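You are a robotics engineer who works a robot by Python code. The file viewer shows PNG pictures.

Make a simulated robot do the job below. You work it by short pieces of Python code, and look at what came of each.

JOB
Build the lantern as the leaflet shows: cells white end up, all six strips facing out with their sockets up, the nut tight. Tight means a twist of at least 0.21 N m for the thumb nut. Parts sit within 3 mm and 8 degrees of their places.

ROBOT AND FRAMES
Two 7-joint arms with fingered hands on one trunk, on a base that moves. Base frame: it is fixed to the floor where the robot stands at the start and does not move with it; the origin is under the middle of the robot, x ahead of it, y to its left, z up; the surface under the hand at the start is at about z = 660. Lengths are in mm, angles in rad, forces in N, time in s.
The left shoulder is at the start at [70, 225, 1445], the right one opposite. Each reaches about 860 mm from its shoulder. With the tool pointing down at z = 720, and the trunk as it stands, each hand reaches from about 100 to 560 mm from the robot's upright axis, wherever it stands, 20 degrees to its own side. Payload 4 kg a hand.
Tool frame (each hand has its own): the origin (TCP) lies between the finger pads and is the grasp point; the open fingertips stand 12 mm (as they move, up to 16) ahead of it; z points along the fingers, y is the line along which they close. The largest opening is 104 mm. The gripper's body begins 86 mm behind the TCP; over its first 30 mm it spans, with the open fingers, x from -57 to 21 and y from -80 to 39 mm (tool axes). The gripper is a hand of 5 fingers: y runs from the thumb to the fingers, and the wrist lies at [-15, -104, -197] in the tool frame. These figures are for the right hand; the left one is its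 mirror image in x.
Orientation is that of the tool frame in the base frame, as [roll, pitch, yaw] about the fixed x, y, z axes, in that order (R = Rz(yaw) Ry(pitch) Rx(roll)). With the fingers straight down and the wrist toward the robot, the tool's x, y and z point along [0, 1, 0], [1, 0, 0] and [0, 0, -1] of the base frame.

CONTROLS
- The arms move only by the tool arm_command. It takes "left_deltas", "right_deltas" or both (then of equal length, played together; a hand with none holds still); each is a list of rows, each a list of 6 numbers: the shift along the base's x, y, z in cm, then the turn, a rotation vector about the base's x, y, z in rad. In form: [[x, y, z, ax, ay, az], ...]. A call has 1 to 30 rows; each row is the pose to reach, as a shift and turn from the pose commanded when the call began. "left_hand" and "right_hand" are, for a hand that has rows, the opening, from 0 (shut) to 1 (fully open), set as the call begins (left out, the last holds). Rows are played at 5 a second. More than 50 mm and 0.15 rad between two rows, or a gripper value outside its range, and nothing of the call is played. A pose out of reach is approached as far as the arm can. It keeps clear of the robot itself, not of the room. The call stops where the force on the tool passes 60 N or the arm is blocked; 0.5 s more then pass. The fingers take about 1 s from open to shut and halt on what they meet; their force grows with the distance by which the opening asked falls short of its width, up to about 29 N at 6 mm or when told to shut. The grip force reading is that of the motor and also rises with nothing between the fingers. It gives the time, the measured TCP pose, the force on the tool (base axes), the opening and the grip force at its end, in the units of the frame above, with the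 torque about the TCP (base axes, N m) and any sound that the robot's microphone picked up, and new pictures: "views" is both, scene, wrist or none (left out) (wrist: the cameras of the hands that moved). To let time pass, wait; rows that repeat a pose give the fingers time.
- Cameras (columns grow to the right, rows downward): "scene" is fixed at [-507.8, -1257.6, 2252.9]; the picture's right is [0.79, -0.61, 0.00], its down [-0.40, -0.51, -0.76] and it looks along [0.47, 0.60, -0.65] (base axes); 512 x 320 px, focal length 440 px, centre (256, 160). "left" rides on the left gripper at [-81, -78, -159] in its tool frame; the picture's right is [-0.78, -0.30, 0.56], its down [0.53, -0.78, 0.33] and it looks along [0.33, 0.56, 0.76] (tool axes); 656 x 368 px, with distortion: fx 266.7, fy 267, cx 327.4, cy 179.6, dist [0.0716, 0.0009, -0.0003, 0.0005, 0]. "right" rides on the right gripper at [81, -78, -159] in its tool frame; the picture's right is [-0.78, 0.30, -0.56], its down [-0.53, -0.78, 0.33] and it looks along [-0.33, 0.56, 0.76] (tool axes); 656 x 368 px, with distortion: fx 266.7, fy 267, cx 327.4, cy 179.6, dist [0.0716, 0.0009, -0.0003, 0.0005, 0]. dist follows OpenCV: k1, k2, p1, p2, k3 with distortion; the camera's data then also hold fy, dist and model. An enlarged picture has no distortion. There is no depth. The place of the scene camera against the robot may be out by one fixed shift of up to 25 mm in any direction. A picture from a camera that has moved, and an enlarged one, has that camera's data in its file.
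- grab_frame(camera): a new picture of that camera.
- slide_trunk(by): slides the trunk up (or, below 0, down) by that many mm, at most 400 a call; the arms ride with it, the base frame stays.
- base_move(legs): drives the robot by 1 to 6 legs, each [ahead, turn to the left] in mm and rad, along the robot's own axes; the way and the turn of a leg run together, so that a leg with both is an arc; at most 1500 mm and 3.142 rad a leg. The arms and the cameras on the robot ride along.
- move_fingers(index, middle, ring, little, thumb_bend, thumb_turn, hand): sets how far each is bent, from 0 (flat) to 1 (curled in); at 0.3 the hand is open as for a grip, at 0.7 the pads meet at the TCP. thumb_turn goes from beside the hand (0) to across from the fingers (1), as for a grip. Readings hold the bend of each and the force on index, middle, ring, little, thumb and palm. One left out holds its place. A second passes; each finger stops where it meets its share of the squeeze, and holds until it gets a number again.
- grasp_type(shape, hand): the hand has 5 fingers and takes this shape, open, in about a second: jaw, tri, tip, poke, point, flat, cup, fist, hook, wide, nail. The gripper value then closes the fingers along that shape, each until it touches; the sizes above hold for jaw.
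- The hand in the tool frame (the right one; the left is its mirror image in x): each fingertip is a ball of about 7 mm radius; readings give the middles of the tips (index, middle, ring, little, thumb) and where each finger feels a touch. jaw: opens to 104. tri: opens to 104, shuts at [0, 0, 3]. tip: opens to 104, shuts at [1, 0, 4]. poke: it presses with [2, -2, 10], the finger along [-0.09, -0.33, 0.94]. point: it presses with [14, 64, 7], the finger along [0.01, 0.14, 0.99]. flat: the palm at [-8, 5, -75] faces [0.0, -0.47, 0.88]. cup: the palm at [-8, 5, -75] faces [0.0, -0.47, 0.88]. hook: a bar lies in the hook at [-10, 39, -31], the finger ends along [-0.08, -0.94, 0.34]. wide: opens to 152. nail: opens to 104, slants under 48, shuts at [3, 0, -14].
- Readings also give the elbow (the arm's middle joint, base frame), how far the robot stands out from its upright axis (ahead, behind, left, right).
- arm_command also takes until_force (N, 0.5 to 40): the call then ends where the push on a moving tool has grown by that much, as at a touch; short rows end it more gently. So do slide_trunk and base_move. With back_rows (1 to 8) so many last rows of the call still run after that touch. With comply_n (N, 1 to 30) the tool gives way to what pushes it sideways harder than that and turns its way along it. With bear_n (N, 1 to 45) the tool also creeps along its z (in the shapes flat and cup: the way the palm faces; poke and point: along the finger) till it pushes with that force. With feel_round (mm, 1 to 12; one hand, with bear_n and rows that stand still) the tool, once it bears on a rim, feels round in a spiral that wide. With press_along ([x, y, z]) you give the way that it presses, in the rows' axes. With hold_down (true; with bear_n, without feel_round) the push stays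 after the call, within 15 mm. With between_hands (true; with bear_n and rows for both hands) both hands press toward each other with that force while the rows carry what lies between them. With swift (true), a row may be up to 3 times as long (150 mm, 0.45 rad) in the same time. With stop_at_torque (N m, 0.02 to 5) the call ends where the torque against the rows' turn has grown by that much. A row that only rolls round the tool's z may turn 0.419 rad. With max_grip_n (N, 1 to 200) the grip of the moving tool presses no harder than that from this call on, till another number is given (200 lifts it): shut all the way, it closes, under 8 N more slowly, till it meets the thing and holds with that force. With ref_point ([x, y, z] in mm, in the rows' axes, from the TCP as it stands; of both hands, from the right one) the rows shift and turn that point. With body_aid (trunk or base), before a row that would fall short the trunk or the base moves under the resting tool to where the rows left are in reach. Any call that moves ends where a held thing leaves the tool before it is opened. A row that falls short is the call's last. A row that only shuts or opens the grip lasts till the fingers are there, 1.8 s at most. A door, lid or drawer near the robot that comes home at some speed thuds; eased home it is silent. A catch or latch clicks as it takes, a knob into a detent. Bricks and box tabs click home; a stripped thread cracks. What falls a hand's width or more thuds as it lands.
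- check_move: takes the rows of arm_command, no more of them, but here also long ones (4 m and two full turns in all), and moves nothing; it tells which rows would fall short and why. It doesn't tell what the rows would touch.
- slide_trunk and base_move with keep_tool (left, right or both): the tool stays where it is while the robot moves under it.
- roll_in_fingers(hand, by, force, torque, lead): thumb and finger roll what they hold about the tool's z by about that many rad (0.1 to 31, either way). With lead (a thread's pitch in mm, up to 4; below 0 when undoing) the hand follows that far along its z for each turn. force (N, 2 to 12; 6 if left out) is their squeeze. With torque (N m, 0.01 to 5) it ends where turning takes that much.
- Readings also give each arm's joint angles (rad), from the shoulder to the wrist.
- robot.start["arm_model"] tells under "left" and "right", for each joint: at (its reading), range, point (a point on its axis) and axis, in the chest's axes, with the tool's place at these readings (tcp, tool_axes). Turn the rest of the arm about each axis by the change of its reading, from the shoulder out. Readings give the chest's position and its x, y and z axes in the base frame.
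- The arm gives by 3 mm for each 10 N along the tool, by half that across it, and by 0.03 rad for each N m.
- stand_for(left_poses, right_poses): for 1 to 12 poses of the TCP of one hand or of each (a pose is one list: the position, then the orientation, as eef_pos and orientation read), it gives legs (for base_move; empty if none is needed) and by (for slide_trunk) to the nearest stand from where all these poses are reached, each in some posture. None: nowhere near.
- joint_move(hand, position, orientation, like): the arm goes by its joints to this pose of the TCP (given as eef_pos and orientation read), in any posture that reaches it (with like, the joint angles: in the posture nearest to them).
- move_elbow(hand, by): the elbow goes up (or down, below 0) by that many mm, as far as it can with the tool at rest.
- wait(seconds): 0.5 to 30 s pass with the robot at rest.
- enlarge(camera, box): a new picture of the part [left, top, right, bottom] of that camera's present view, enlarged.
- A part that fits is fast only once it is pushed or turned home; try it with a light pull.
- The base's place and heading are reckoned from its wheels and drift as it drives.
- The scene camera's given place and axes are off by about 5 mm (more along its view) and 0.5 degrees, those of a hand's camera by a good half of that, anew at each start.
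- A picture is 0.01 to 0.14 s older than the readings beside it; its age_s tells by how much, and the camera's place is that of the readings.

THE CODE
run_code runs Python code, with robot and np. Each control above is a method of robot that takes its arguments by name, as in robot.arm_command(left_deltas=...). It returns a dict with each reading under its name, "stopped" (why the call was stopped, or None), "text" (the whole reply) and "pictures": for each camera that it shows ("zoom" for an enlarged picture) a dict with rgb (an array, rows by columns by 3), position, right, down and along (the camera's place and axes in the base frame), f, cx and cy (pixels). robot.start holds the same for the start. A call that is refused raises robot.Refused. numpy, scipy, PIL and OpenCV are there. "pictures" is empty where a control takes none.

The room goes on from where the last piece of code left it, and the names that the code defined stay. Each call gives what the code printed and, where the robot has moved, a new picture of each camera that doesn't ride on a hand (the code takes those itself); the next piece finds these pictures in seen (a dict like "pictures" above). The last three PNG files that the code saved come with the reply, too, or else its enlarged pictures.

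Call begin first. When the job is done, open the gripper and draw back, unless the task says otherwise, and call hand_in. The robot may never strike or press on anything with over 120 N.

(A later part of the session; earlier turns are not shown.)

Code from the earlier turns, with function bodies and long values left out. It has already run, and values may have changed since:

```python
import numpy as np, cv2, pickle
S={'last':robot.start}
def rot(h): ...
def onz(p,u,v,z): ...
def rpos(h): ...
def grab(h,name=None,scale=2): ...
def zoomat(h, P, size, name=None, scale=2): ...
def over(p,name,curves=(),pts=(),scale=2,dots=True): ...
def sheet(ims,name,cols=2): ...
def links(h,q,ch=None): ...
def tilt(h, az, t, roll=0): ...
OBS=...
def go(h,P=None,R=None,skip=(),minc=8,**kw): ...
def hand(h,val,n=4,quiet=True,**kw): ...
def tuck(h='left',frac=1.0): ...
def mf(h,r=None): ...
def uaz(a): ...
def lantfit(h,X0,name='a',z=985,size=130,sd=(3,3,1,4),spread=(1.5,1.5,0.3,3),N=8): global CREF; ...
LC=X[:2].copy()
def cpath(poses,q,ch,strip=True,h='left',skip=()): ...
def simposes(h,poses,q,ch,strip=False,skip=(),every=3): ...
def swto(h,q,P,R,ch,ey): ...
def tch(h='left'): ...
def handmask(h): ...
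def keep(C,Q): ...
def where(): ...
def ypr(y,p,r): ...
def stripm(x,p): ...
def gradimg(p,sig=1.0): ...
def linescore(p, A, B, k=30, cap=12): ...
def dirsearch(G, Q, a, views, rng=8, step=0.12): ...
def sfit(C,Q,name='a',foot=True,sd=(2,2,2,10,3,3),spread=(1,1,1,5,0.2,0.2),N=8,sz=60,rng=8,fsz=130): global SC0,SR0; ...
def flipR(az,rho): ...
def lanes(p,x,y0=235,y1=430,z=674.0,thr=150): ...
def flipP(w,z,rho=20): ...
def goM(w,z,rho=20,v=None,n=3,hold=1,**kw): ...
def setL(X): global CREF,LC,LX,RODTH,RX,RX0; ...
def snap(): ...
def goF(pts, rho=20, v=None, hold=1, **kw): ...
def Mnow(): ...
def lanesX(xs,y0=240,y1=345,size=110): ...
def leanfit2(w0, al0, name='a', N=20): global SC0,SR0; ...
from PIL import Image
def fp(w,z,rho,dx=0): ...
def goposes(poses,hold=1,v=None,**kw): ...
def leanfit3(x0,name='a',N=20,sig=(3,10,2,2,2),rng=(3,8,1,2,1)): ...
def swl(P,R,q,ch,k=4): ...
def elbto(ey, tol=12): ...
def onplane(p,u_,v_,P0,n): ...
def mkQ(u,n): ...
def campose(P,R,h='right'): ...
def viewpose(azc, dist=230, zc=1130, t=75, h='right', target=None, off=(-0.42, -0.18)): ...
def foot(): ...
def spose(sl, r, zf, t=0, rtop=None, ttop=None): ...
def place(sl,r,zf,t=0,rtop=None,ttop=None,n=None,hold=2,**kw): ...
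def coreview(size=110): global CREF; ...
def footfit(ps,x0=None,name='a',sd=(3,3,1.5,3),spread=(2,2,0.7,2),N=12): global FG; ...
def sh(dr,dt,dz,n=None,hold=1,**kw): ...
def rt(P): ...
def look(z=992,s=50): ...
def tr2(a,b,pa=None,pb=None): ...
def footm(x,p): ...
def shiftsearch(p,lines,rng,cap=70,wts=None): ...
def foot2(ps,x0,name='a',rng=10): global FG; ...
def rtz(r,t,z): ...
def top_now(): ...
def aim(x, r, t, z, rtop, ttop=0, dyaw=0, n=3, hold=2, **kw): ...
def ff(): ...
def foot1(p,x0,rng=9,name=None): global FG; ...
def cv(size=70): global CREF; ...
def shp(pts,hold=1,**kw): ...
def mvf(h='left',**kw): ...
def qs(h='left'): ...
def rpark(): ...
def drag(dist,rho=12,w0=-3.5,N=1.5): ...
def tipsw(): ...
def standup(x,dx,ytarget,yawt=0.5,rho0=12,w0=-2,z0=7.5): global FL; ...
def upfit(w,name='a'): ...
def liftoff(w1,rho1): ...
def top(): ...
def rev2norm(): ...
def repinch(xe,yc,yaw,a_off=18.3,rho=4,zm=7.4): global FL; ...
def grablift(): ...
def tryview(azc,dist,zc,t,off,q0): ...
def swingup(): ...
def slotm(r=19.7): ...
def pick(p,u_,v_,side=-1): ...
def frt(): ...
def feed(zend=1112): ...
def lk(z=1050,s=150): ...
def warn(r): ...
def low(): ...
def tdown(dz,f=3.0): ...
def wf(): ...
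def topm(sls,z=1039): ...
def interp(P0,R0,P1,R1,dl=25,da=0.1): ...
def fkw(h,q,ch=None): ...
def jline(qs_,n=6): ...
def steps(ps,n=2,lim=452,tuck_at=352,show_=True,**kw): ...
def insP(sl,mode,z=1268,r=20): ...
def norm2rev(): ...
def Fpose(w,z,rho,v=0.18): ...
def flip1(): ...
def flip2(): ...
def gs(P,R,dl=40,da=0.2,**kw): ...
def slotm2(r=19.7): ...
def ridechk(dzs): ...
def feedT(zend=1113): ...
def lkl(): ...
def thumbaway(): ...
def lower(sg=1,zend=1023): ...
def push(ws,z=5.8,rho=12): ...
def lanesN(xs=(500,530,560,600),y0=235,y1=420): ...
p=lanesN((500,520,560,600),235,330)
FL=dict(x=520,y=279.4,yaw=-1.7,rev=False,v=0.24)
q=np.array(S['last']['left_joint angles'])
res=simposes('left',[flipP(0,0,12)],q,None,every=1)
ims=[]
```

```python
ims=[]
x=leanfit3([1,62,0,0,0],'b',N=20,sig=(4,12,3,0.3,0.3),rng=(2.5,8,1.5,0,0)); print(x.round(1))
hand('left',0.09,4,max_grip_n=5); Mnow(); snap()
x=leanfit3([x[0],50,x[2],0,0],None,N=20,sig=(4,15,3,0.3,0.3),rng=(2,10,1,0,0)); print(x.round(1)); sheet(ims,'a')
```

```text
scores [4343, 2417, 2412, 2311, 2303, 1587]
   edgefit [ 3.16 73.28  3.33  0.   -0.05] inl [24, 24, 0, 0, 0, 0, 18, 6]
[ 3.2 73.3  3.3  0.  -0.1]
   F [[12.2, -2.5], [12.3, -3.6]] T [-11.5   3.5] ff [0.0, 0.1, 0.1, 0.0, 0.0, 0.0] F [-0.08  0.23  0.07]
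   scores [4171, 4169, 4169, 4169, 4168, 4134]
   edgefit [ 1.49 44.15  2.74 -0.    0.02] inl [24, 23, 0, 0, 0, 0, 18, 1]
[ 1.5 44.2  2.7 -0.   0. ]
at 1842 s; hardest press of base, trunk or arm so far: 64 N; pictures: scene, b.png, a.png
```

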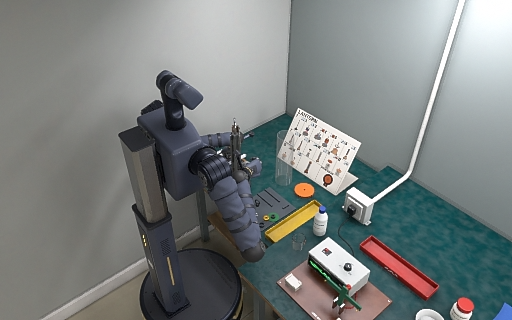

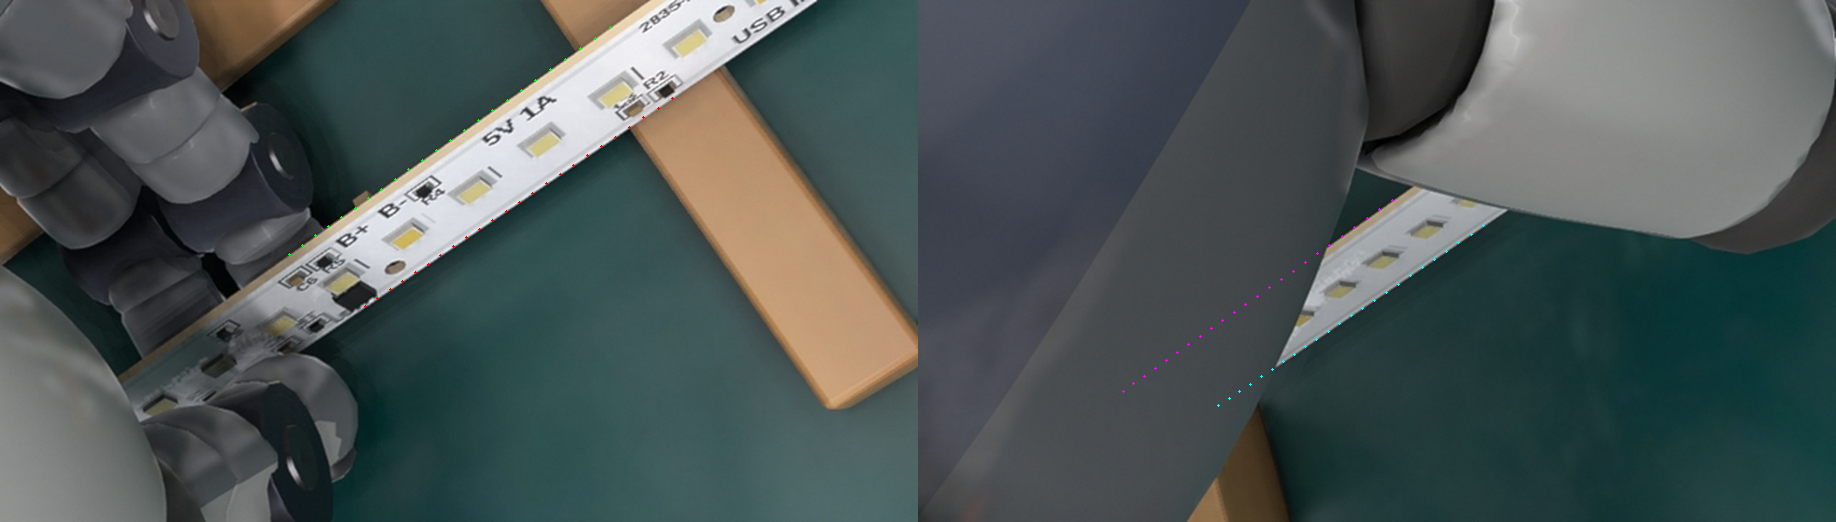

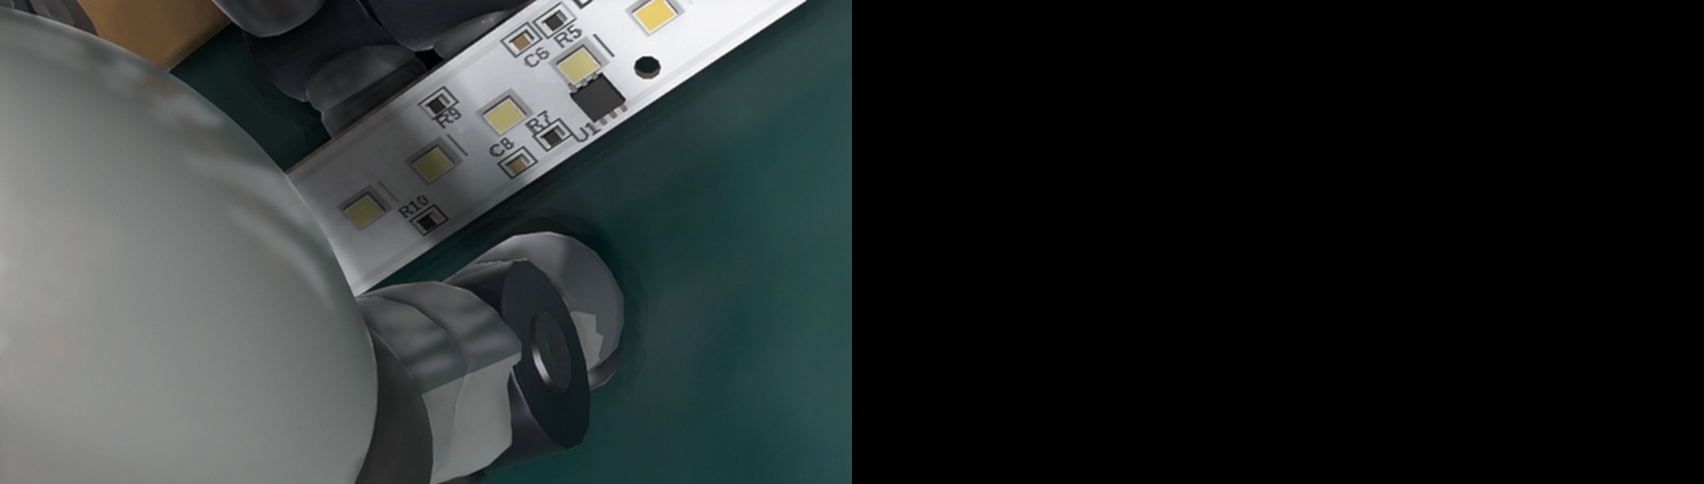

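```python
ims=[]
def flip2b(w=0):
    for wz in ((w,3),(w,6),(w-1,7.3)): goM(*wz,12)
    Mnow(); snap()
    hand('left',0.0,8,max_grip_n=5); Mnow(); tch(); snap()
flip2b(1); x=leanfit3([-1,72,1,0,0],'b',N=20,sig=(4,8,3,0.3,0.3),rng=(2,4,1.5,0,0)); print(x.round(1)); sheet(ims,'a'); qs()
```

```text
F [[12.5, 5.6], [12.7, 4.7]] T [-11.2  11.7] ff [0.0, 0.0, 0.0, 0.0, 0.0, 0.0] F [ 0.4 -0.3 -0.6]
   F [[6.0, 6.3], [5.8, 6.5]] T [-7.  10.8] ff [2.8, 2.3, 0.1, 0.0, 5.0, 0.0] F [-0.08  0.16  0.4 ]
   tips [[-8.5, 5.1, 4.2], [8.0, 4.8, 4.1]] [0.5, -8.6, 2.5] touch [[-9.0, -0.4, 4.1], [8.0, -0.5, 3.5], None, None, [-0.3, -1.9, 2.8]] ff [2.8, 2.3, 0.1, 0.0, 5.0, 0.0]
   scores [5006, 5006, 5006, 5005, 3458, 3210]
   edgefit [-3.2  74.29  0.45 -0.   -0.09] inl [23, 24, 0, 0, 0, 0, 23, 12]
[-3.2 74.3  0.4 -0.  -0.1]
     [214.7, 343.2, 910.9] [0.328, 0.389, -0.511, 1.473, 0.079, -1.756, 1.922] out 418.0
at 1847 s; hardest press of base, trunk or arm so far: 64 N; pictures: scene, b.png, a.png
```

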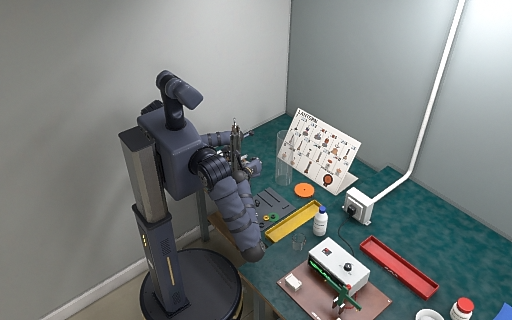

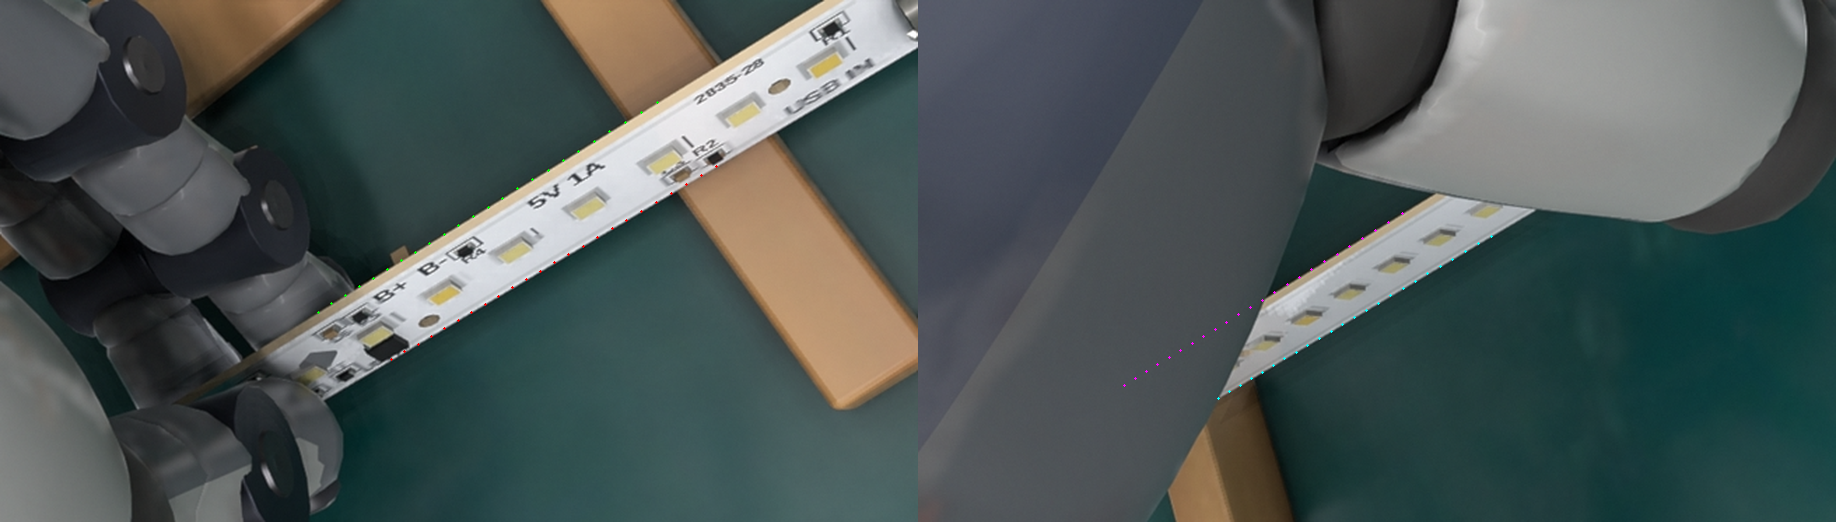

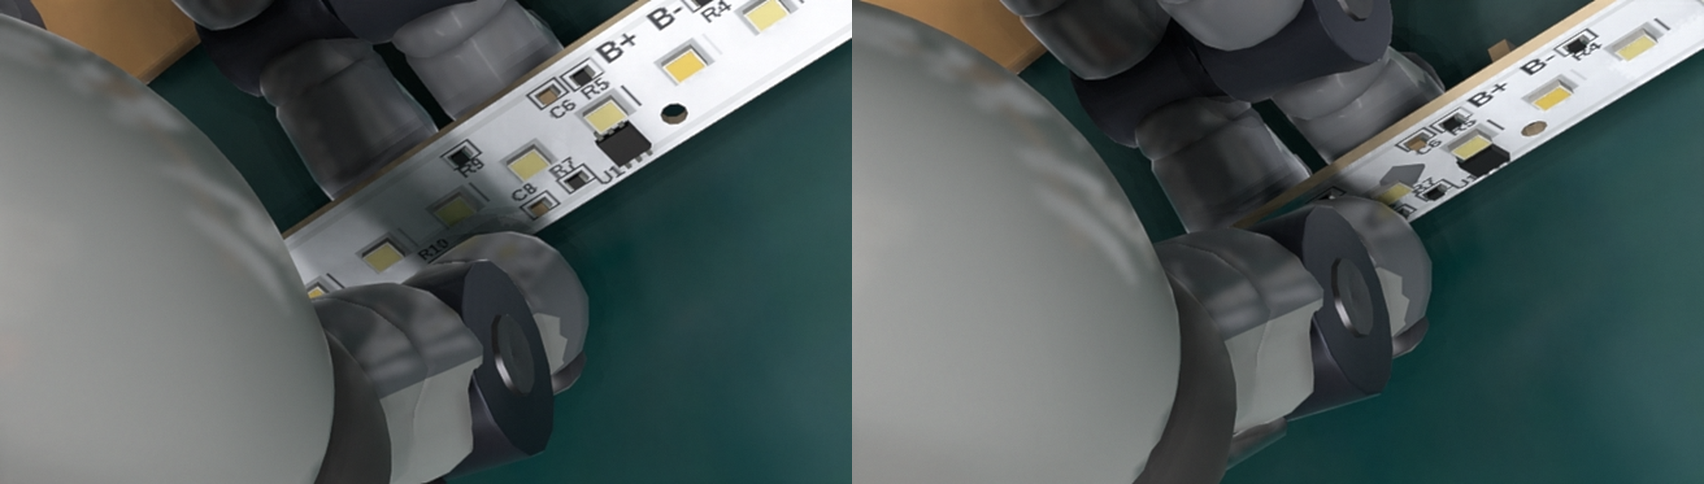

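```python
def standposes(x,dx,ytarget,yawt=0.5,rho0=12,w0=0,z0=7.3,n=10):
    global FL
    sg=1 if FL['rev'] else -1
    rho1=rho0-(90-x[1]); dyaw=yawt-(FL['yaw']+x[2]); F0=dict(FL); w1=sg*(FL['y']-ytarget); ps=[]
    for s,z in [(0,z0+1.5),(0,z0+4)]+[(s,z0+4) for s in np.linspace(1/n,1,n)]+[(1,z0+2),(1,z0+0.5)]:
        FL=dict(F0); FL['yaw']=F0['yaw']+dyaw*s; FL['x']=F0['x']+dx*s
        ps.append(flipP(w0+(w1-w0)*s,z,rho0+(rho1-rho0)*s))
    F1=dict(FL); FL=F0
    return ps,F1,w1,rho1
ps,F1,w1,rho1=standposes(x,13,328)
q=np.array(S['last']['left_joint angles']); res=simposes('left',ps,q,None,every=2)
```

```text
[520. 280. 685.] [ 0.33  0.39 -0.51  1.47  0.08 -1.76  1.93] [217. 340. 910.] e0.000 {'rod': 53, 'core': 33, 'strips': 35, 'table': 9, 'wall': 52} {}
   [521. 285. 687.] [ 0.34  0.39 -0.52  1.47  0.06 -1.77  1.93] [219. 341. 911.] e0.000 {'rod': 53, 'core': 33, 'strips': 35, 'table': 11, 'wall': 51} {}
   [524. 294. 687.] [ 0.35  0.39 -0.54  1.45  0.02 -1.78  1.94] [223. 340. 913.] e0.000 {'rod': 53, 'core': 33, 'strips': 35, 'table': 12, 'wall': 51} {}
   [527. 304. 687.] [ 0.37  0.39 -0.56  1.42 -0.01 -1.79  1.95] [227. 340. 914.] e0.000 {'rod': 54, 'core': 34, 'strips': 36, 'table': 12, 'wall': 52} {}
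   [529. 313. 687.] [ 0.38  0.39 -0.58  1.39 -0.05 -1.79  1.96] [231. 340. 916.] e0.000 {'rod': 54, 'core': 34, 'strips': 36, 'table': 12, 'wall': 53} {}
   [532. 323. 687.] [ 0.4   0.39 -0.61  1.36 -0.09 -1.8   1.97] [236. 339. 918.] e0.000 {'rod': 55, 'core': 35, 'strips': 37, 'table': 12, 'wall': 53} {}
   [533. 328. 685.] [ 0.4   0.39 -0.62  1.34 -0.11 -1.8   1.98] [238. 338. 918.] e0.000 {'rod': 55, 'core': 35, 'strips': 37, 'table': 11, 'wall': 55} {}
   [533. 328. 684.] [ 0.4   0.38 -0.62  1.33 -0.11 -1.79  1.98] [238. 337. 918.] e0.000 {'rod': 55, 'core': 35, 'strips': 37, 'table': 9, 'wall': 55} {}
at 1847 s; hardest press of base, trunk or arm so far: 64 N; pictures: none, as the robot has not moved
```

```python
def dostand(ps,F1,w1,rho1):
    global FL
    goposes(ps[:7],0); qs(); goposes(ps[7:],2); FL=F1; Mnow(); qs()
    for z in (7.3,6.8,6.3,5.8):
        goposes([flipP(w1,z,rho1)],3); Mnow()
        if mf('left')[2]>0.6: break
def leanfitN(x0,name='a',sig=(3,5,2,0.3,0.3),rng=(1.2,2,0.7,0,0)):
    # refer the fit to where the strip is now
    global FL
    F0=dict(FL); f=tilt('left',FL['yaw'],0)[:,1]; FL=dict(F0); FL['x']+=f[0]*x0[0]; FL['y']+=f[1]*x0[0]
    try: x=leanfit3([0,*x0[1:]],name,N=14,sig=sig,rng=rng)
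    finally: FL=F0
    x[0]+=x0[0]; return x
dostand(ps,F1,w1,rho1)
x=leanfitN([w1-1,90,0.5,0,0]); print(x.round(1),w1,rho1)
```

```text
[228.3, 340.2, 915.2] [0.368, 0.4, -0.571, 1.424, 0.003, -1.785, 1.962] out 421.0
   F [[53.0, 8.4], [52.7, 8.5]] T [39.3  9.3] ff [2.5, 2.7, 0.0, 0.1, 5.0, 0.1] F [-0.06  0.05  0.36]
     [236.0, 340.2, 918.3] [0.403, 0.393, -0.625, 1.34, -0.098, -1.796, 1.986] out 419.0
   F [[53.2, 8.4], [52.9, 8.6]] T [39.4  9.2] ff [2.3, 2.6, 0.1, 0.0, 5.1, 0.0] F [-0.2  -0.45  0.16]
   F [[53.9, 7.5], [53.6, 7.5]] T [40.2  8.3] ff [2.7, 3.0, 0.2, 0.0, 5.5, 0.0] F [-0.52  0.2   3.39]
   scores [4905, 4903, 4903, 4903, 4903, 4901]
   edgefit [-0.22 89.5   1.32 -0.   -0.  ] inl [23, 24, 0, 0, 0, 0, 22, 10]
[47.4 89.5  1.3 -0.  -0. ] 48.60000000000002 -3.711716335950996
at 1852 s; hardest press of base, trunk or arm so far: 64 N; pictures: scene, a.png
```

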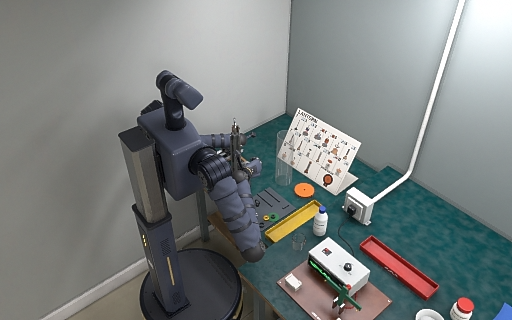

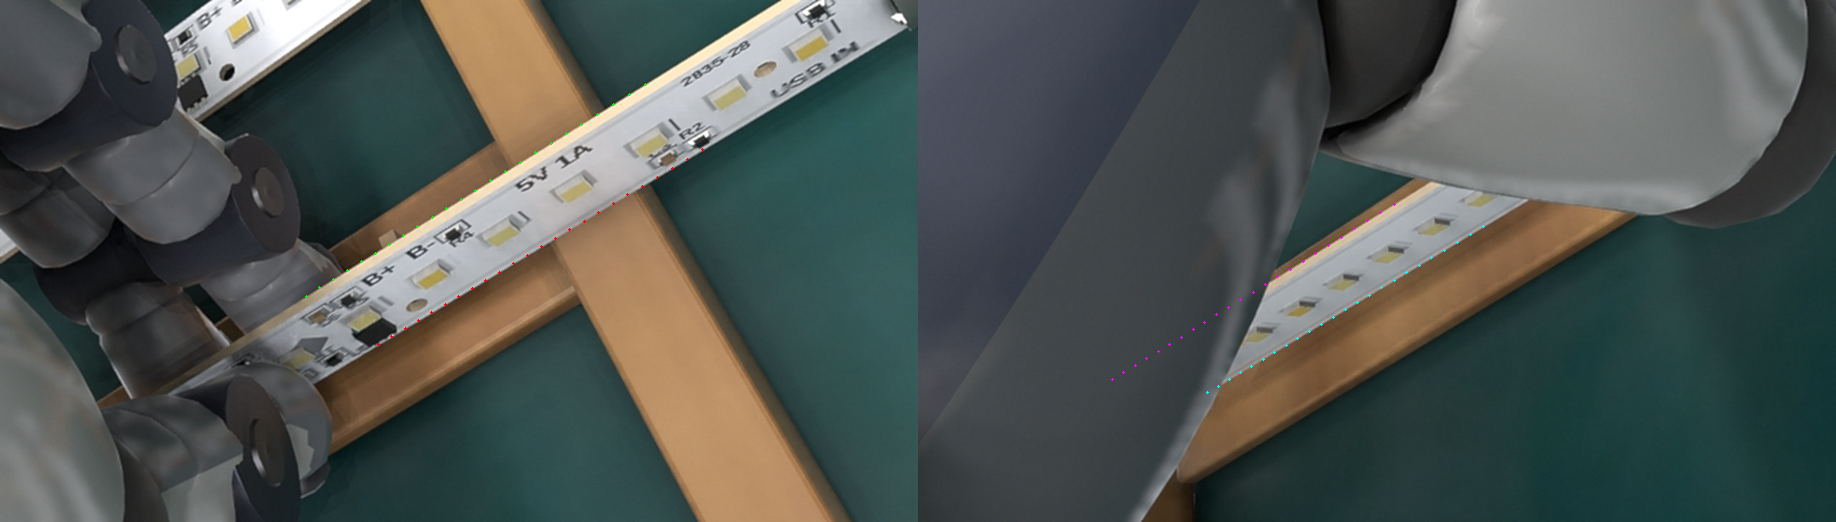

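```python
def release(w1,rho1,zrel=7.3):
    goposes([flipP(w1,zrel,rho1)],1); hand('left',0.0,3,max_grip_n=3); hand('left',0.09,5); Mnow()
release(w1,rho1); x=leanfitN([x[0],90,x[2],0,0],'b'); print(x.round(1))
def toend(x,w1,rho1):
    global FL
    hand('left',0.17,4); goposes([flipP(x[0],z,rho1) for z in (12,20,30,40)],0)
    f=tilt('left',FL['yaw'],0)[:,1]; E=np.array([FL['x'],FL['y'],0])+f*x[0]; yaw=FL['yaw']+x[2]; E=E+uaz(yaw)*(603-E[0])
    FL=dict(x=E[0],y=E[1],yaw=yaw,rev=False,v=0.17); gs(*flipP(0,40,4),tuck_at=366)
    return zoomat('left',np.array([E[0],E[1],682.]),50)
if 86<x[1]<97:
    z=toend(x,w1,rho1); sheet([over(z,None,scale=1.4)],'a'); print(FL)
```

```text
F [[61.5, 8.7], [60.7, 8.9]] T [36.2  8.1] ff [0.0, 0.0, 0.0, 0.0, 0.0, 0.0] F [-0.03 -0.08  0.67]
   scores [4883, 4883, 4883, 4882, 4882, 4882]
   edgefit [-0.51 90.39  0.96 -0.   -0.03] inl [24, 24, 0, 0, 0, 0, 23, 11]
[46.9 90.4  1.  -0.  -0. ]
     [292.8, 324.4, 945.7] [0.602, 0.337, -0.559, 1.127, 0.009, -1.73, 1.866] out 400.0
{'x': np.float64(602.9890880368998), 'y': np.float64(327.50608862642457), 'yaw': np.float64(1.0113819431906543), 'rev': False, 'v': 0.17}
at 1860 s; hardest press of base, trunk or arm so far: 64 N; pictures: scene, b.png, a.png
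```

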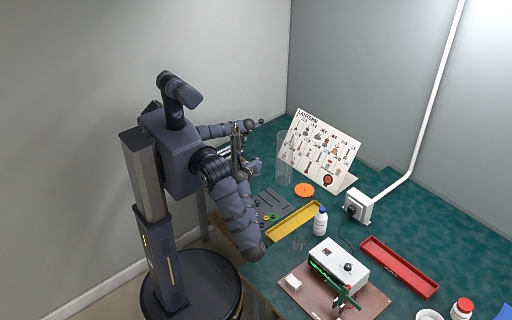

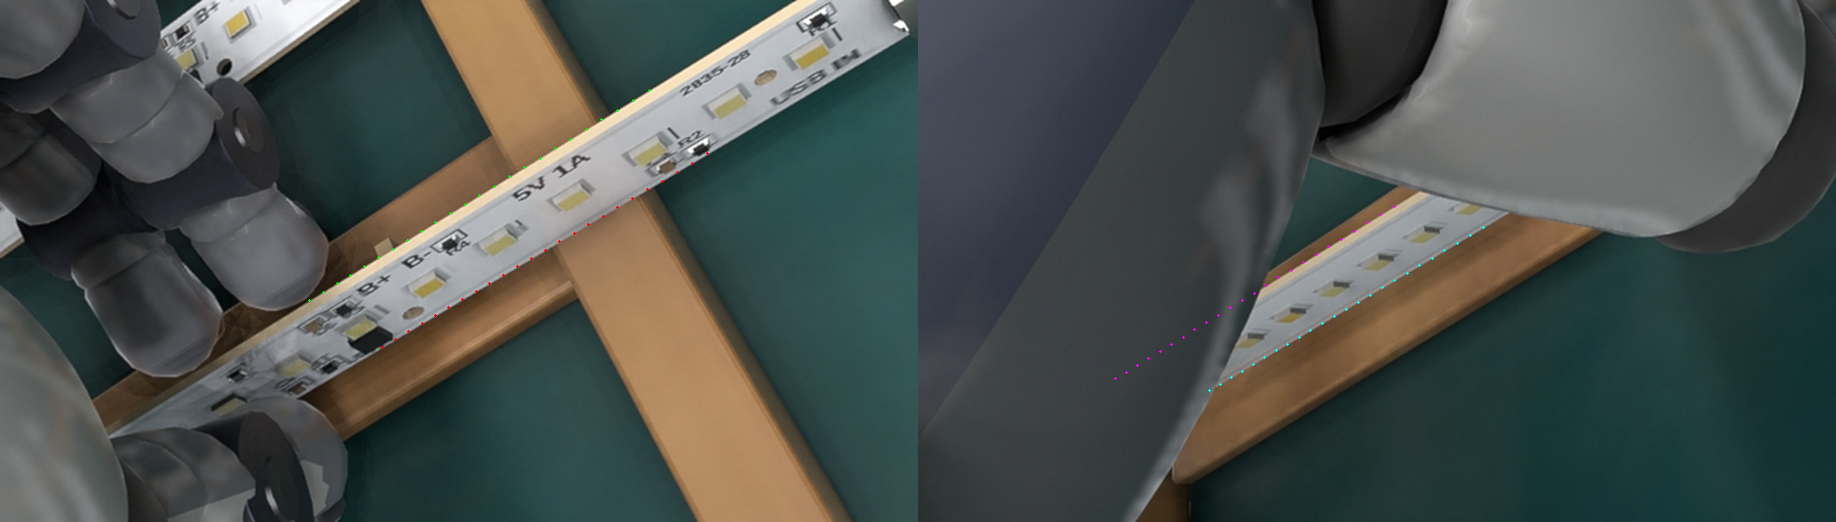

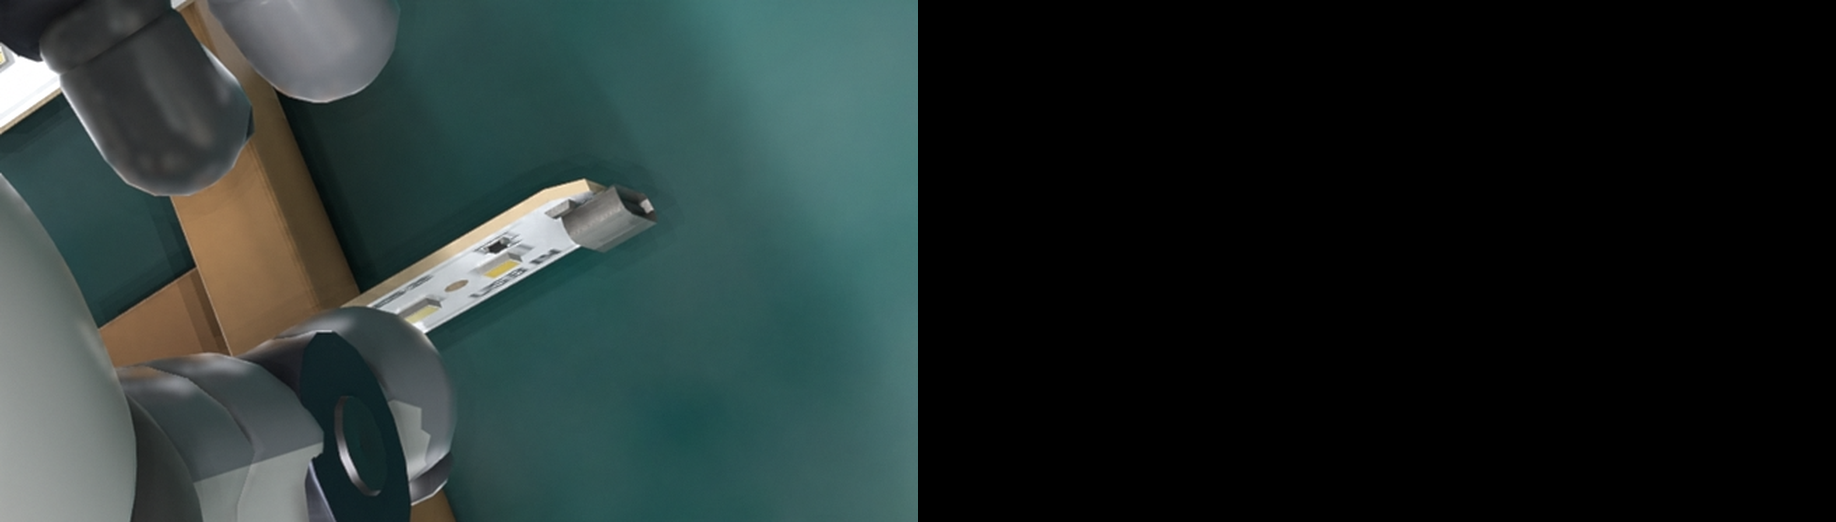

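```python
s=1/1.4
hh,e1,rl=onz(z,456*s,287*s,680.6),onz(z,589*s,192*s,685.9),onz(z,313*s,305*s,672.6); print(hh,e1,rl)
ims=[]
repinch(hh[0]+18.3+1.5,hh[1]+0.6,FL['yaw'],rho=3,zm=7.8)
grablift(); sheet(ims,'a'); warn(top()); tch(); qs()
SL=137.0
q=swto('left',np.array(S['last']['left_joint angles']),rpos('left'),rot('left'),None,255)
WD=[([600,270,1040],tilt('left',-15,0)),([600,190,1110],tilt('left',-50,20)),([570,170,1230],tilt('left',-85,55)),([500,190,1300],tilt('left',-115,82)),insP(SL,'T',1295,55),insP(SL,'T')]
q=cpath(WD,q,None)
```

```text
[601.3  325.93 680.6 ] [619.31 326.15 685.9 ] [582.23 334.05 672.6 ]
   F [[15.5, 4.7], [15.6, 5.5]] T [-15.2   8. ] ff [0.0, 0.0, 0.0, 0.0, 0.0, 0.0] F [ 0.01 -0.07 -0.47]
(array([14.81,  6.03]), array([-15.94,   8.96]))
   F [[7.9, 5.8], [5.8, 5.1]] T [-5.6  7.4] ff [2.8, 3.3, 0.0, 0.0, 6.0, 0.0] F [-0.1  -0.04  0.04]
   F [[8.0, 5.9], [5.8, 5.2]] T [-4.4  7.4] ff [4.2, 5.2, 0.1, 0.1, 9.5, 0.0] F [ 0.22 -0.2   0.04]
   tips [[-8.6, 7.0, 4.0], [7.2, 4.9, 4.9]] [-0.6, -5.4, 3.2] touch [[-9.3, 2.0, 3.8], [8.8, 0.5, 3.0], None, None, [0.2, -1.1, 4.2]] ff [4.2, 5.2, 0.1, 0.1, 9.5, 0.0]
   tips [[-8.6, 7.0, 4.0], [7.2, 4.9, 4.9]] [-0.6, -5.4, 3.2] touch [[-9.3, 1.7, 3.3], [8.0, 0.1, 4.3], None, None, [0.6, -1.1, 4.2]] ff [4.3, 5.4, 0.0, 0.0, 9.7, 0.0]
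left pos [603.4 328.1 974. ] rpy [-176.9   -0.1 -178.8] F [-0.4, 0.5, -0.4] T [0.03, -0.03, 0.02] gap 0.2 ff [4.3, 5.5, 0.1, 0.0, 9.7, 0.0]
right pos [ 400.2   -9.8 1182.6] rpy [-180.   -60.    74.8] F [0.8, 0.9, 0.1] T [-0.01, 0.0, -0.02] gap 30.7 ff [0.0, 0.0, 0.0, 0.0, 0.0, 0.1]
   chest [29.6, -0.1, 1439.0] [-937.0, 3.0]
   tips [[-8.6, 7.0, 4.0], [7.2, 4.9, 4.9]] [-0.6, -5.4, 3.2] touch [[-9.7, 1.9, 3.7], [7.7, -0.3, 2.9], None, None, [0.4, -1.1, 3.9]] ff [4.3, 5.5, 0.1, 0.0, 9.7, 0.0]
     [292.6, 323.8, 1190.7] [0.613, 0.346, -0.565, 1.162, 0.01, -1.773, 1.871] out 403.0
[ 600  270 1040] [ 0.48  0.1  -0.28  1.46 -0.45 -1.84  1.39] [ 269.  253. 1156.] err 0.000 m 0.16 {} strip {}
[ 600  190 1110] [ 0.31  0.2  -0.28  1.93 -0.1  -1.55  1.09] [ 217.  285. 1136.] err 0.000 m 0.16 {} strip {'wall': 71}
[ 570  170 1230] [ 0.27  0.33  0.12  1.99  1.   -1.35  0.64] [ 203.  333. 1144.] err 0.000 m 0.45 {'wall': 59} strip {'wall': 69}
[ 500  190 1300] [ 0.37  0.34  0.29  1.71  1.74 -1.67  0.49] [ 230.  340. 1158.] err 0.000 m 0.34 {'wall': -2} strip {'core': 85, 'strips': 87}
[ 392.  166. 1295.] [ 0.2   0.29  0.28  1.86  1.99 -1.82  0.57] [ 182.  323. 1134.] err 0.000 m 0.18 {'wall': -2} strip {'rod': 31, 'core': 12, 'strips': 14}
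[ 418.  142. 1268.] [ 0.23  0.24  0.2   1.76  1.9  -1.81  0.47] [ 194.  308. 1133.] err 0.000 m 0.18 {'wall': 29} strip {'rod': 3, 'core': -9, 'strips': -9}
at 1871 s; hardest press of base, trunk or arm so far: 64 N; pictures: scene, a.png
```

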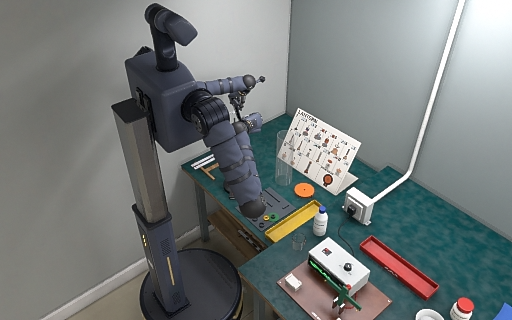

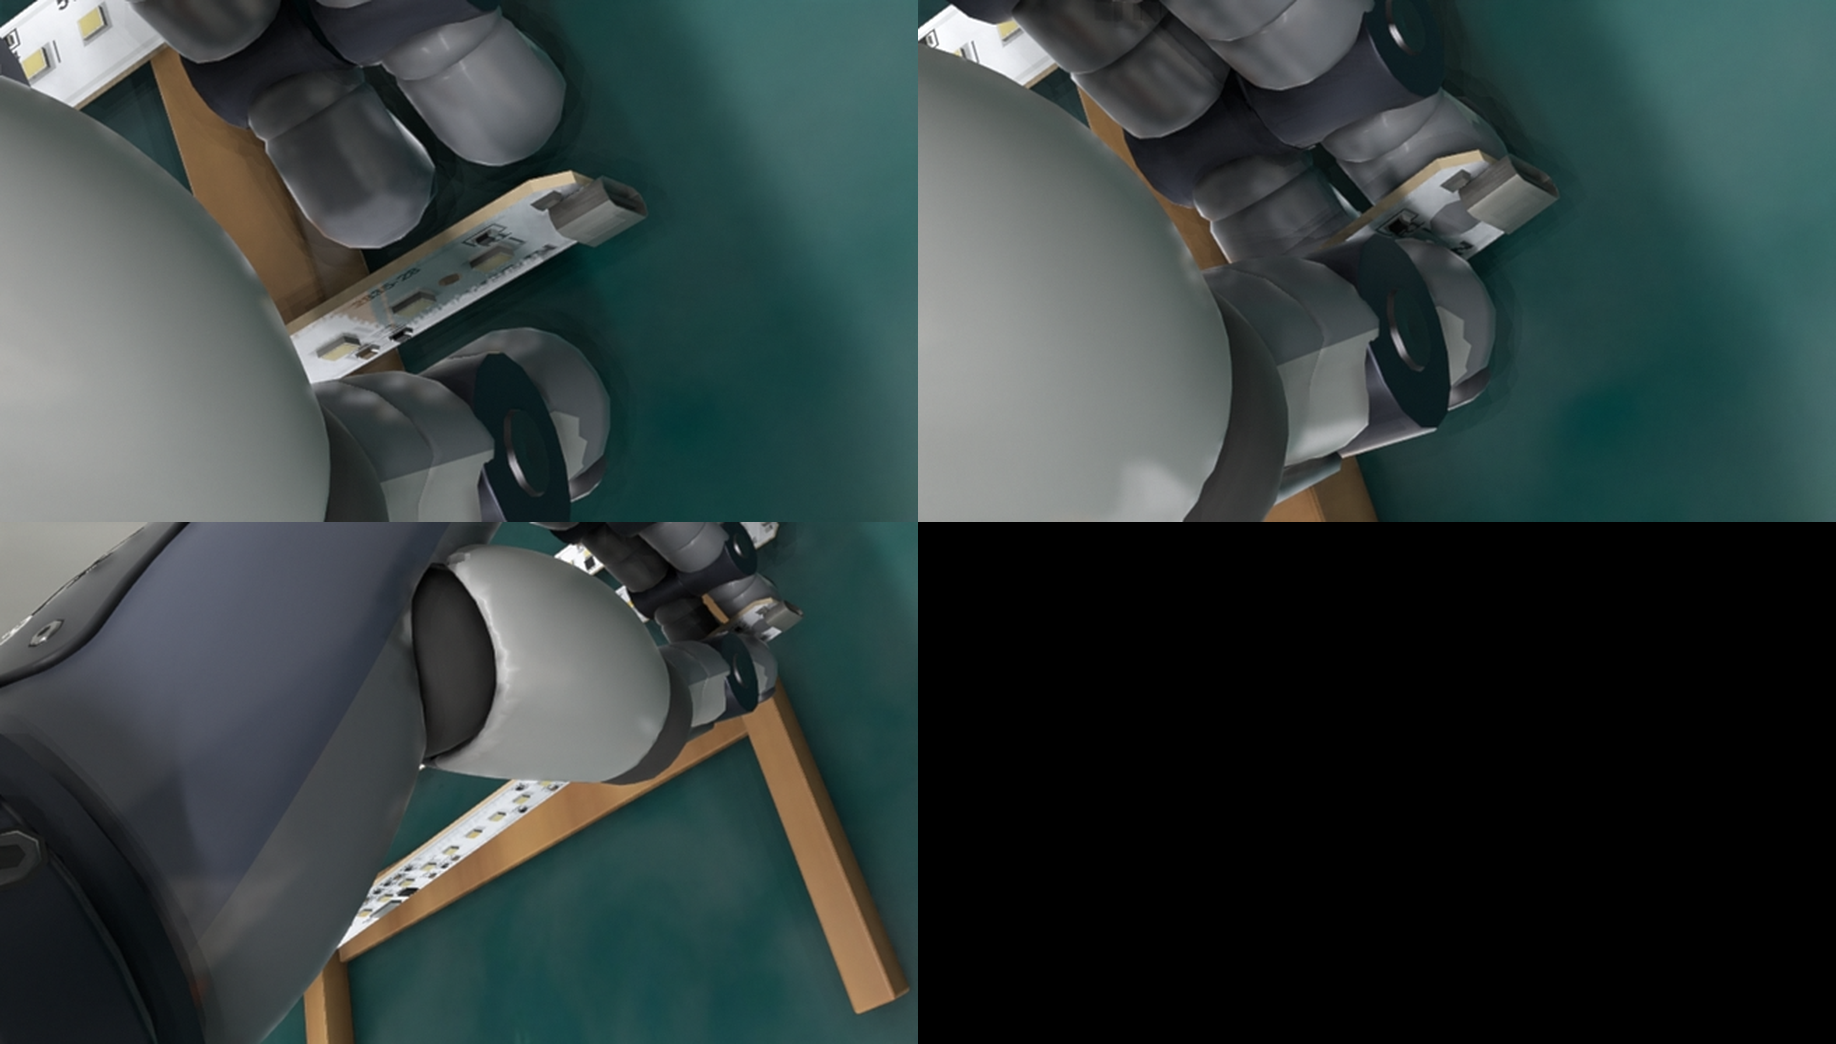

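```python
q=swto('left',np.array(S['last']['left_joint angles']),rpos('left'),rot('left'),None,255)
WD=[([600,270,1040],tilt('left',-15,0)),([600,190,1110],tilt('left',-50,20)),([570,150,1240],tilt('left',-85,55)),([510,110,1340],tilt('left',-120,80)),([470,115,1390],tilt('left',-133,90)),([402,148,1390],tilt('left',-133,90)),([402,148,1318],tilt('left',-133,90))]
q=cpath(WD,q,None)
qr=np.array(S['last']['right_joint angles'])
for azc in (200,215,230):
    P,R,i,q,e,k,c=tryview(azc,240,1150,75,(-0.4,0.2),qr); print(azc,np.round(i,2),P.round(),'e%.2f'%e,np.round(q,2),links('right',q)[1].round(),k,round(c))
```

```text
[ 600  270 1040] [ 0.48  0.1  -0.28  1.46 -0.45 -1.84  1.39] [ 269.  253. 1156.] err 0.000 m 0.16 {} strip {}
[ 600  190 1110] [ 0.31  0.2  -0.28  1.93 -0.1  -1.55  1.09] [ 217.  285. 1136.] err 0.000 m 0.16 {} strip {'wall': 71}
[ 570  150 1240] [ 0.3   0.29  0.09  2.02  0.94 -1.37  0.69] [ 212.  321. 1143.] err 0.000 m 0.44 {} strip {'wall': 71}
[ 510  110 1340] [ 0.51  0.23  0.14  1.76  1.63 -1.65  0.62] [ 275.  301. 1169.] err 0.000 m 0.36 {'wall': 69} strip {'rod': 82, 'core': 70, 'strips': 72}
[ 470  115 1390] [ 0.57  0.2   0.15  1.73  1.86 -1.76  0.77] [ 291.  292. 1178.] err 0.000 m 0.25 {} strip {'rod': 29, 'core': 56, 'strips': 58}
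[ 402  148 1390] [ 0.41  0.25  0.28  1.96  1.99 -1.79  0.88] [ 247.  311. 1155.] err 0.000 m 0.22 {'wall': 47} strip {'rod': 13, 'core': 66, 'strips': 67}
[ 402  148 1318] [ 0.28  0.21  0.28  1.88  1.93 -1.84  0.66] [ 207.  299. 1135.] err 0.000 m 0.16 {'wall': 47} strip {'rod': 20, 'core': 0, 'strips': 2}
200 [396.    -0.24   0.29] [ 360.   61. 1031.] e0.16 [-0.22  0.18 -1.19  1.7  -1.52 -1.24  2.98] [  35. -266. 1117.] core 59
215 [411.    -0.24   0.29] [ 380.   45. 1031.] e0.00 [-0.51  0.09 -0.7   1.83 -1.74 -0.47  2.98] [ -49. -241. 1143.] core 59
230 [426.    -0.24   0.29] [ 403.   34. 1031.] e0.00 [-0.45  0.13 -0.52  1.87 -0.92 -0.07  2.22] [ -30. -259. 1136.] core 59
at 1871 s; hardest press of base, trunk or arm so far: 64 N; pictures: none, as the robot has not moved
```

```python
P,R,i=viewpose(260,245,1150,75,off=(-0.4,0.2)); PV7=(P-uaz(i[0])*12,R)
go('right',*PV7); qs('right')
tuck('left')
for P,R in WD[:4]: gs(P,R)
tch()
gs([470,115,1402],tilt('left',-133,90)); gs([402,148,1402],tilt('left',-133,90)); tch()
X=lantfit('right',LX,'b',sd=(4,4,1,3),spread=(3,3,0.3,2),N=20); print(X)
p=grab('right'); Image.fromarray(p['rgb']).resize((1312,736)).save('a.png')
```

```text
right pos [ 454.8   14.9 1029.9] rpy [179.5 -75.3  96.3] F [0.4, -0.5, 0.1] T [-0.01, -0.02, -0.01] gap 30.7 ff [0.1, 0.0, 0.0, 0.0, 0.1, 0.1]
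    elbow [191.5, -417.2, 1184.4] pred [ 193. -414. 1185.] q [ 0.33  0.66 -1.14  1.65  0.13  0.16  1.86] {}
     [191.5, -417.2, 1184.4] [0.325, 0.663, -1.138, 1.649, 0.133, 0.157, 1.862] out 403.0
    tuck [ 296.  326. 1192.] -> [ 282.9  266.5 1169.8] tcp off [ 0.9 -0.2 -0.3]
     [269.3, 261.4, 1160.5] [0.489, 0.134, -0.318, 1.452, -0.396, -1.85, 1.426] out 328.0
     [223.7, 306.8, 1144.3] [0.326, 0.281, -0.351, 1.92, -0.049, -1.545, 1.182] out 377.0
    tuck [ 206.  351. 1156.] -> [ 215.8  287.5 1141. ] tcp off [ 0.8 -0.8  0.4]
     [215.8, 287.5, 1141.0] [0.305, 0.188, 0.161, 2.014, 0.895, -1.454, 0.611] out 369.0
     [272.8, 301.6, 1174.6] [0.506, 0.236, 0.134, 1.756, 1.634, -1.649, 0.602] out 380.0
   tips [[-10.0, 6.0, 3.5], [8.1, 5.7, 3.7]] [-0.4, -6.1, 3.1] touch [[-9.6, 2.3, 3.0], [8.2, -0.3, 4.3], None, None, [-0.3, -0.7, 4.3]] ff [3.8, 5.0, 0.1, 0.1, 8.8, 0.0]
     [290.0, 309.4, 1184.5] [0.576, 0.257, 0.103, 1.733, 1.915, -1.7, 0.768] out 376.0
     [242.3, 332.5, 1163.7] [0.408, 0.328, 0.232, 1.97, 2.03, -1.709, 0.866] out 408.0
   tips [[-7.6, 6.8, 4.1], [7.9, 3.2, 4.8]] [-0.6, -6.1, 3.0] touch [[-9.0, 1.8, 4.8], [6.9, 0.4, 4.4], None, None, [-1.2, -2.0, 4.3]] ff [3.9, 5.8, 0.1, 0.1, 9.6, 0.0]
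   scores [6304, 6304, 6304, 6303, 6303, 6303]
   edgefit [ 432.53  129.37 1004.47   17.68] inl [24, 24, 24, 6, 6, 24, 24, 24, 6, 6, 24, 19, 19, 20, 6, 5]
[ 432.53  129.37 1004.47   17.68]
at 1892 s; hardest press of base, trunk or arm so far: 64 N; pictures: scene, b.png, a.png
```

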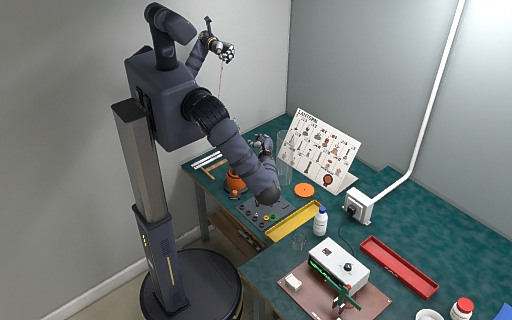

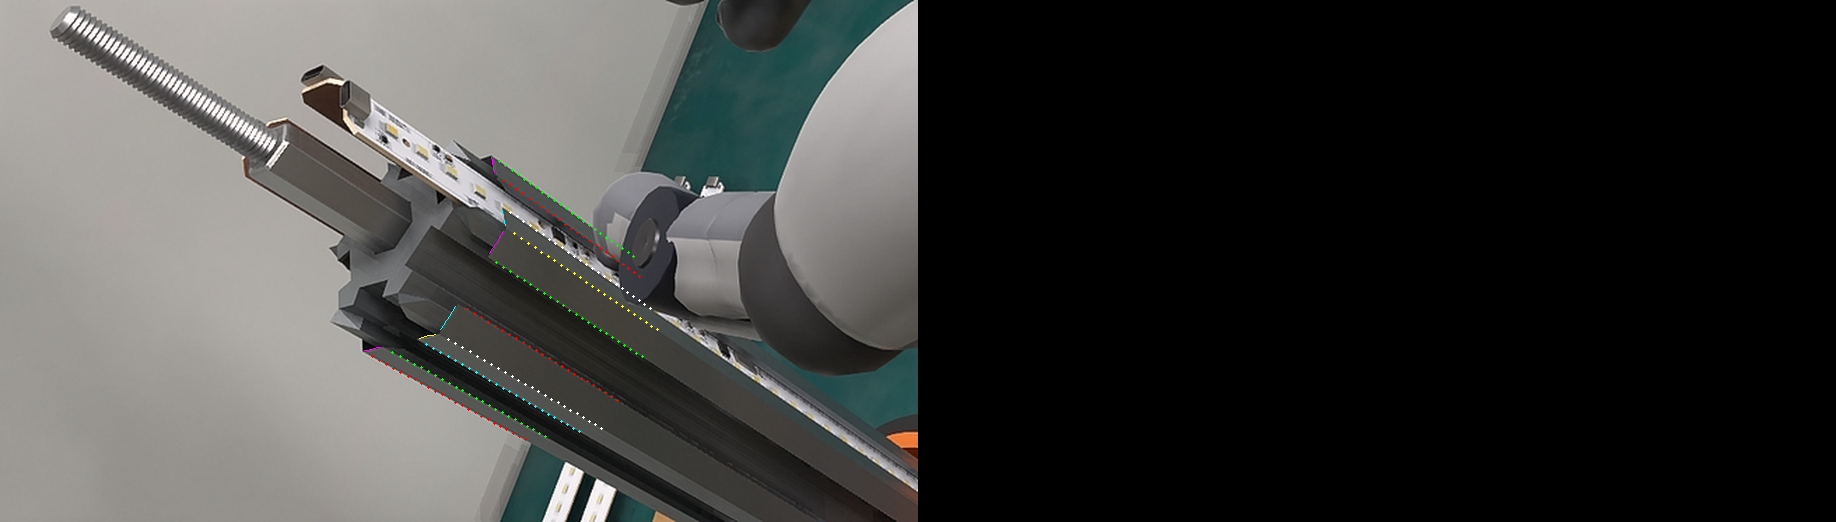

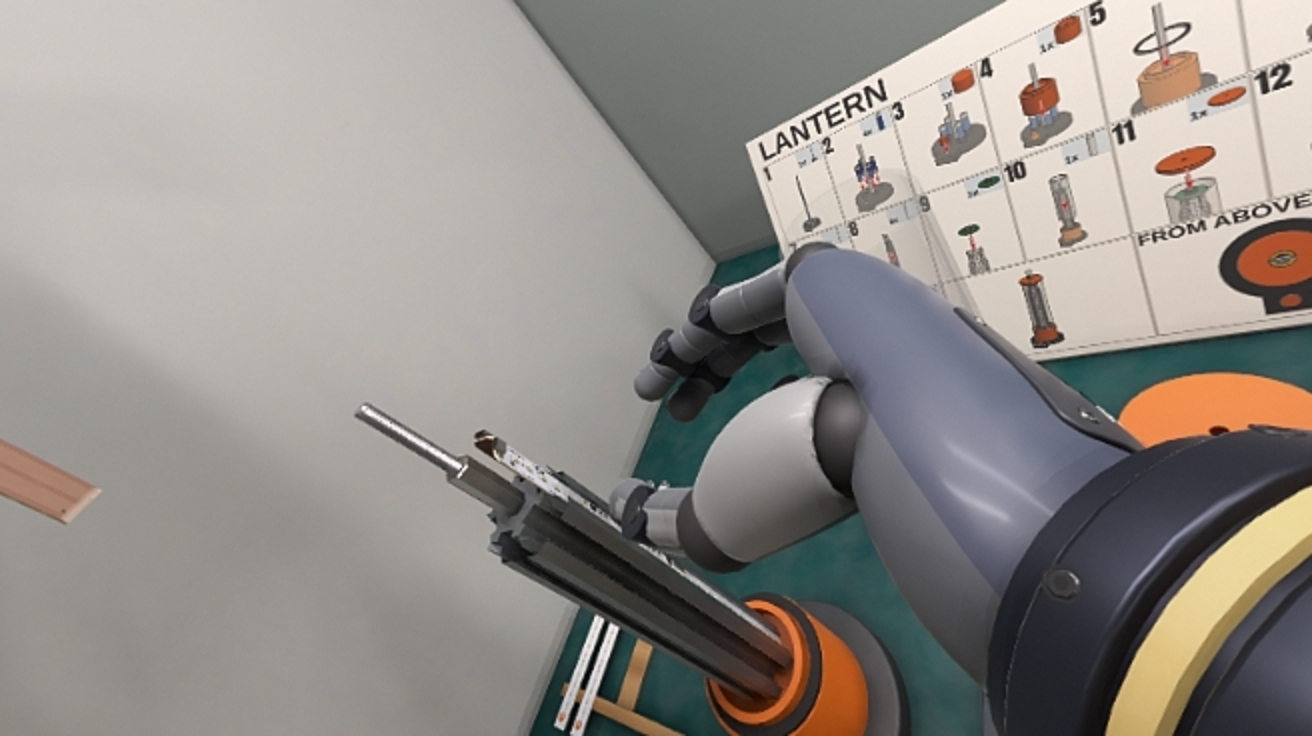

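```python
setL(np.array([432.5,129.3,1004.3,17.6])); SL=137.6; OBS['strips']=(LC[0],LC[1],26,660,1042)
gs([405,148,1300],tilt('left',-132.4,90),dl=55); tch()
p=grab('right'); Image.fromarray(p['rgb']).resize((1312,736)).save('a.png')
sheet([over(zoomat('left',rpos('left'),60),None,scale=1.4)],'b')
```

```text
[185.2, 332.9, 1141.7] [0.218, 0.33, 0.185, 1.85, 1.983, -1.728, 0.545] out 408.0
   tips [[-7.6, 6.8, 4.1], [7.9, 3.2, 4.8]] [-0.6, -6.1, 3.0] touch [[-9.4, 1.8, 4.9], [7.5, -0.1, 4.5], None, None, [-0.2, -0.7, 4.1]] ff [3.8, 5.8, 0.0, 0.0, 9.7, 0.1]
at 1893 s; hardest press of base, trunk or arm so far: 64 N; pictures: scene, a.png, b.png
```

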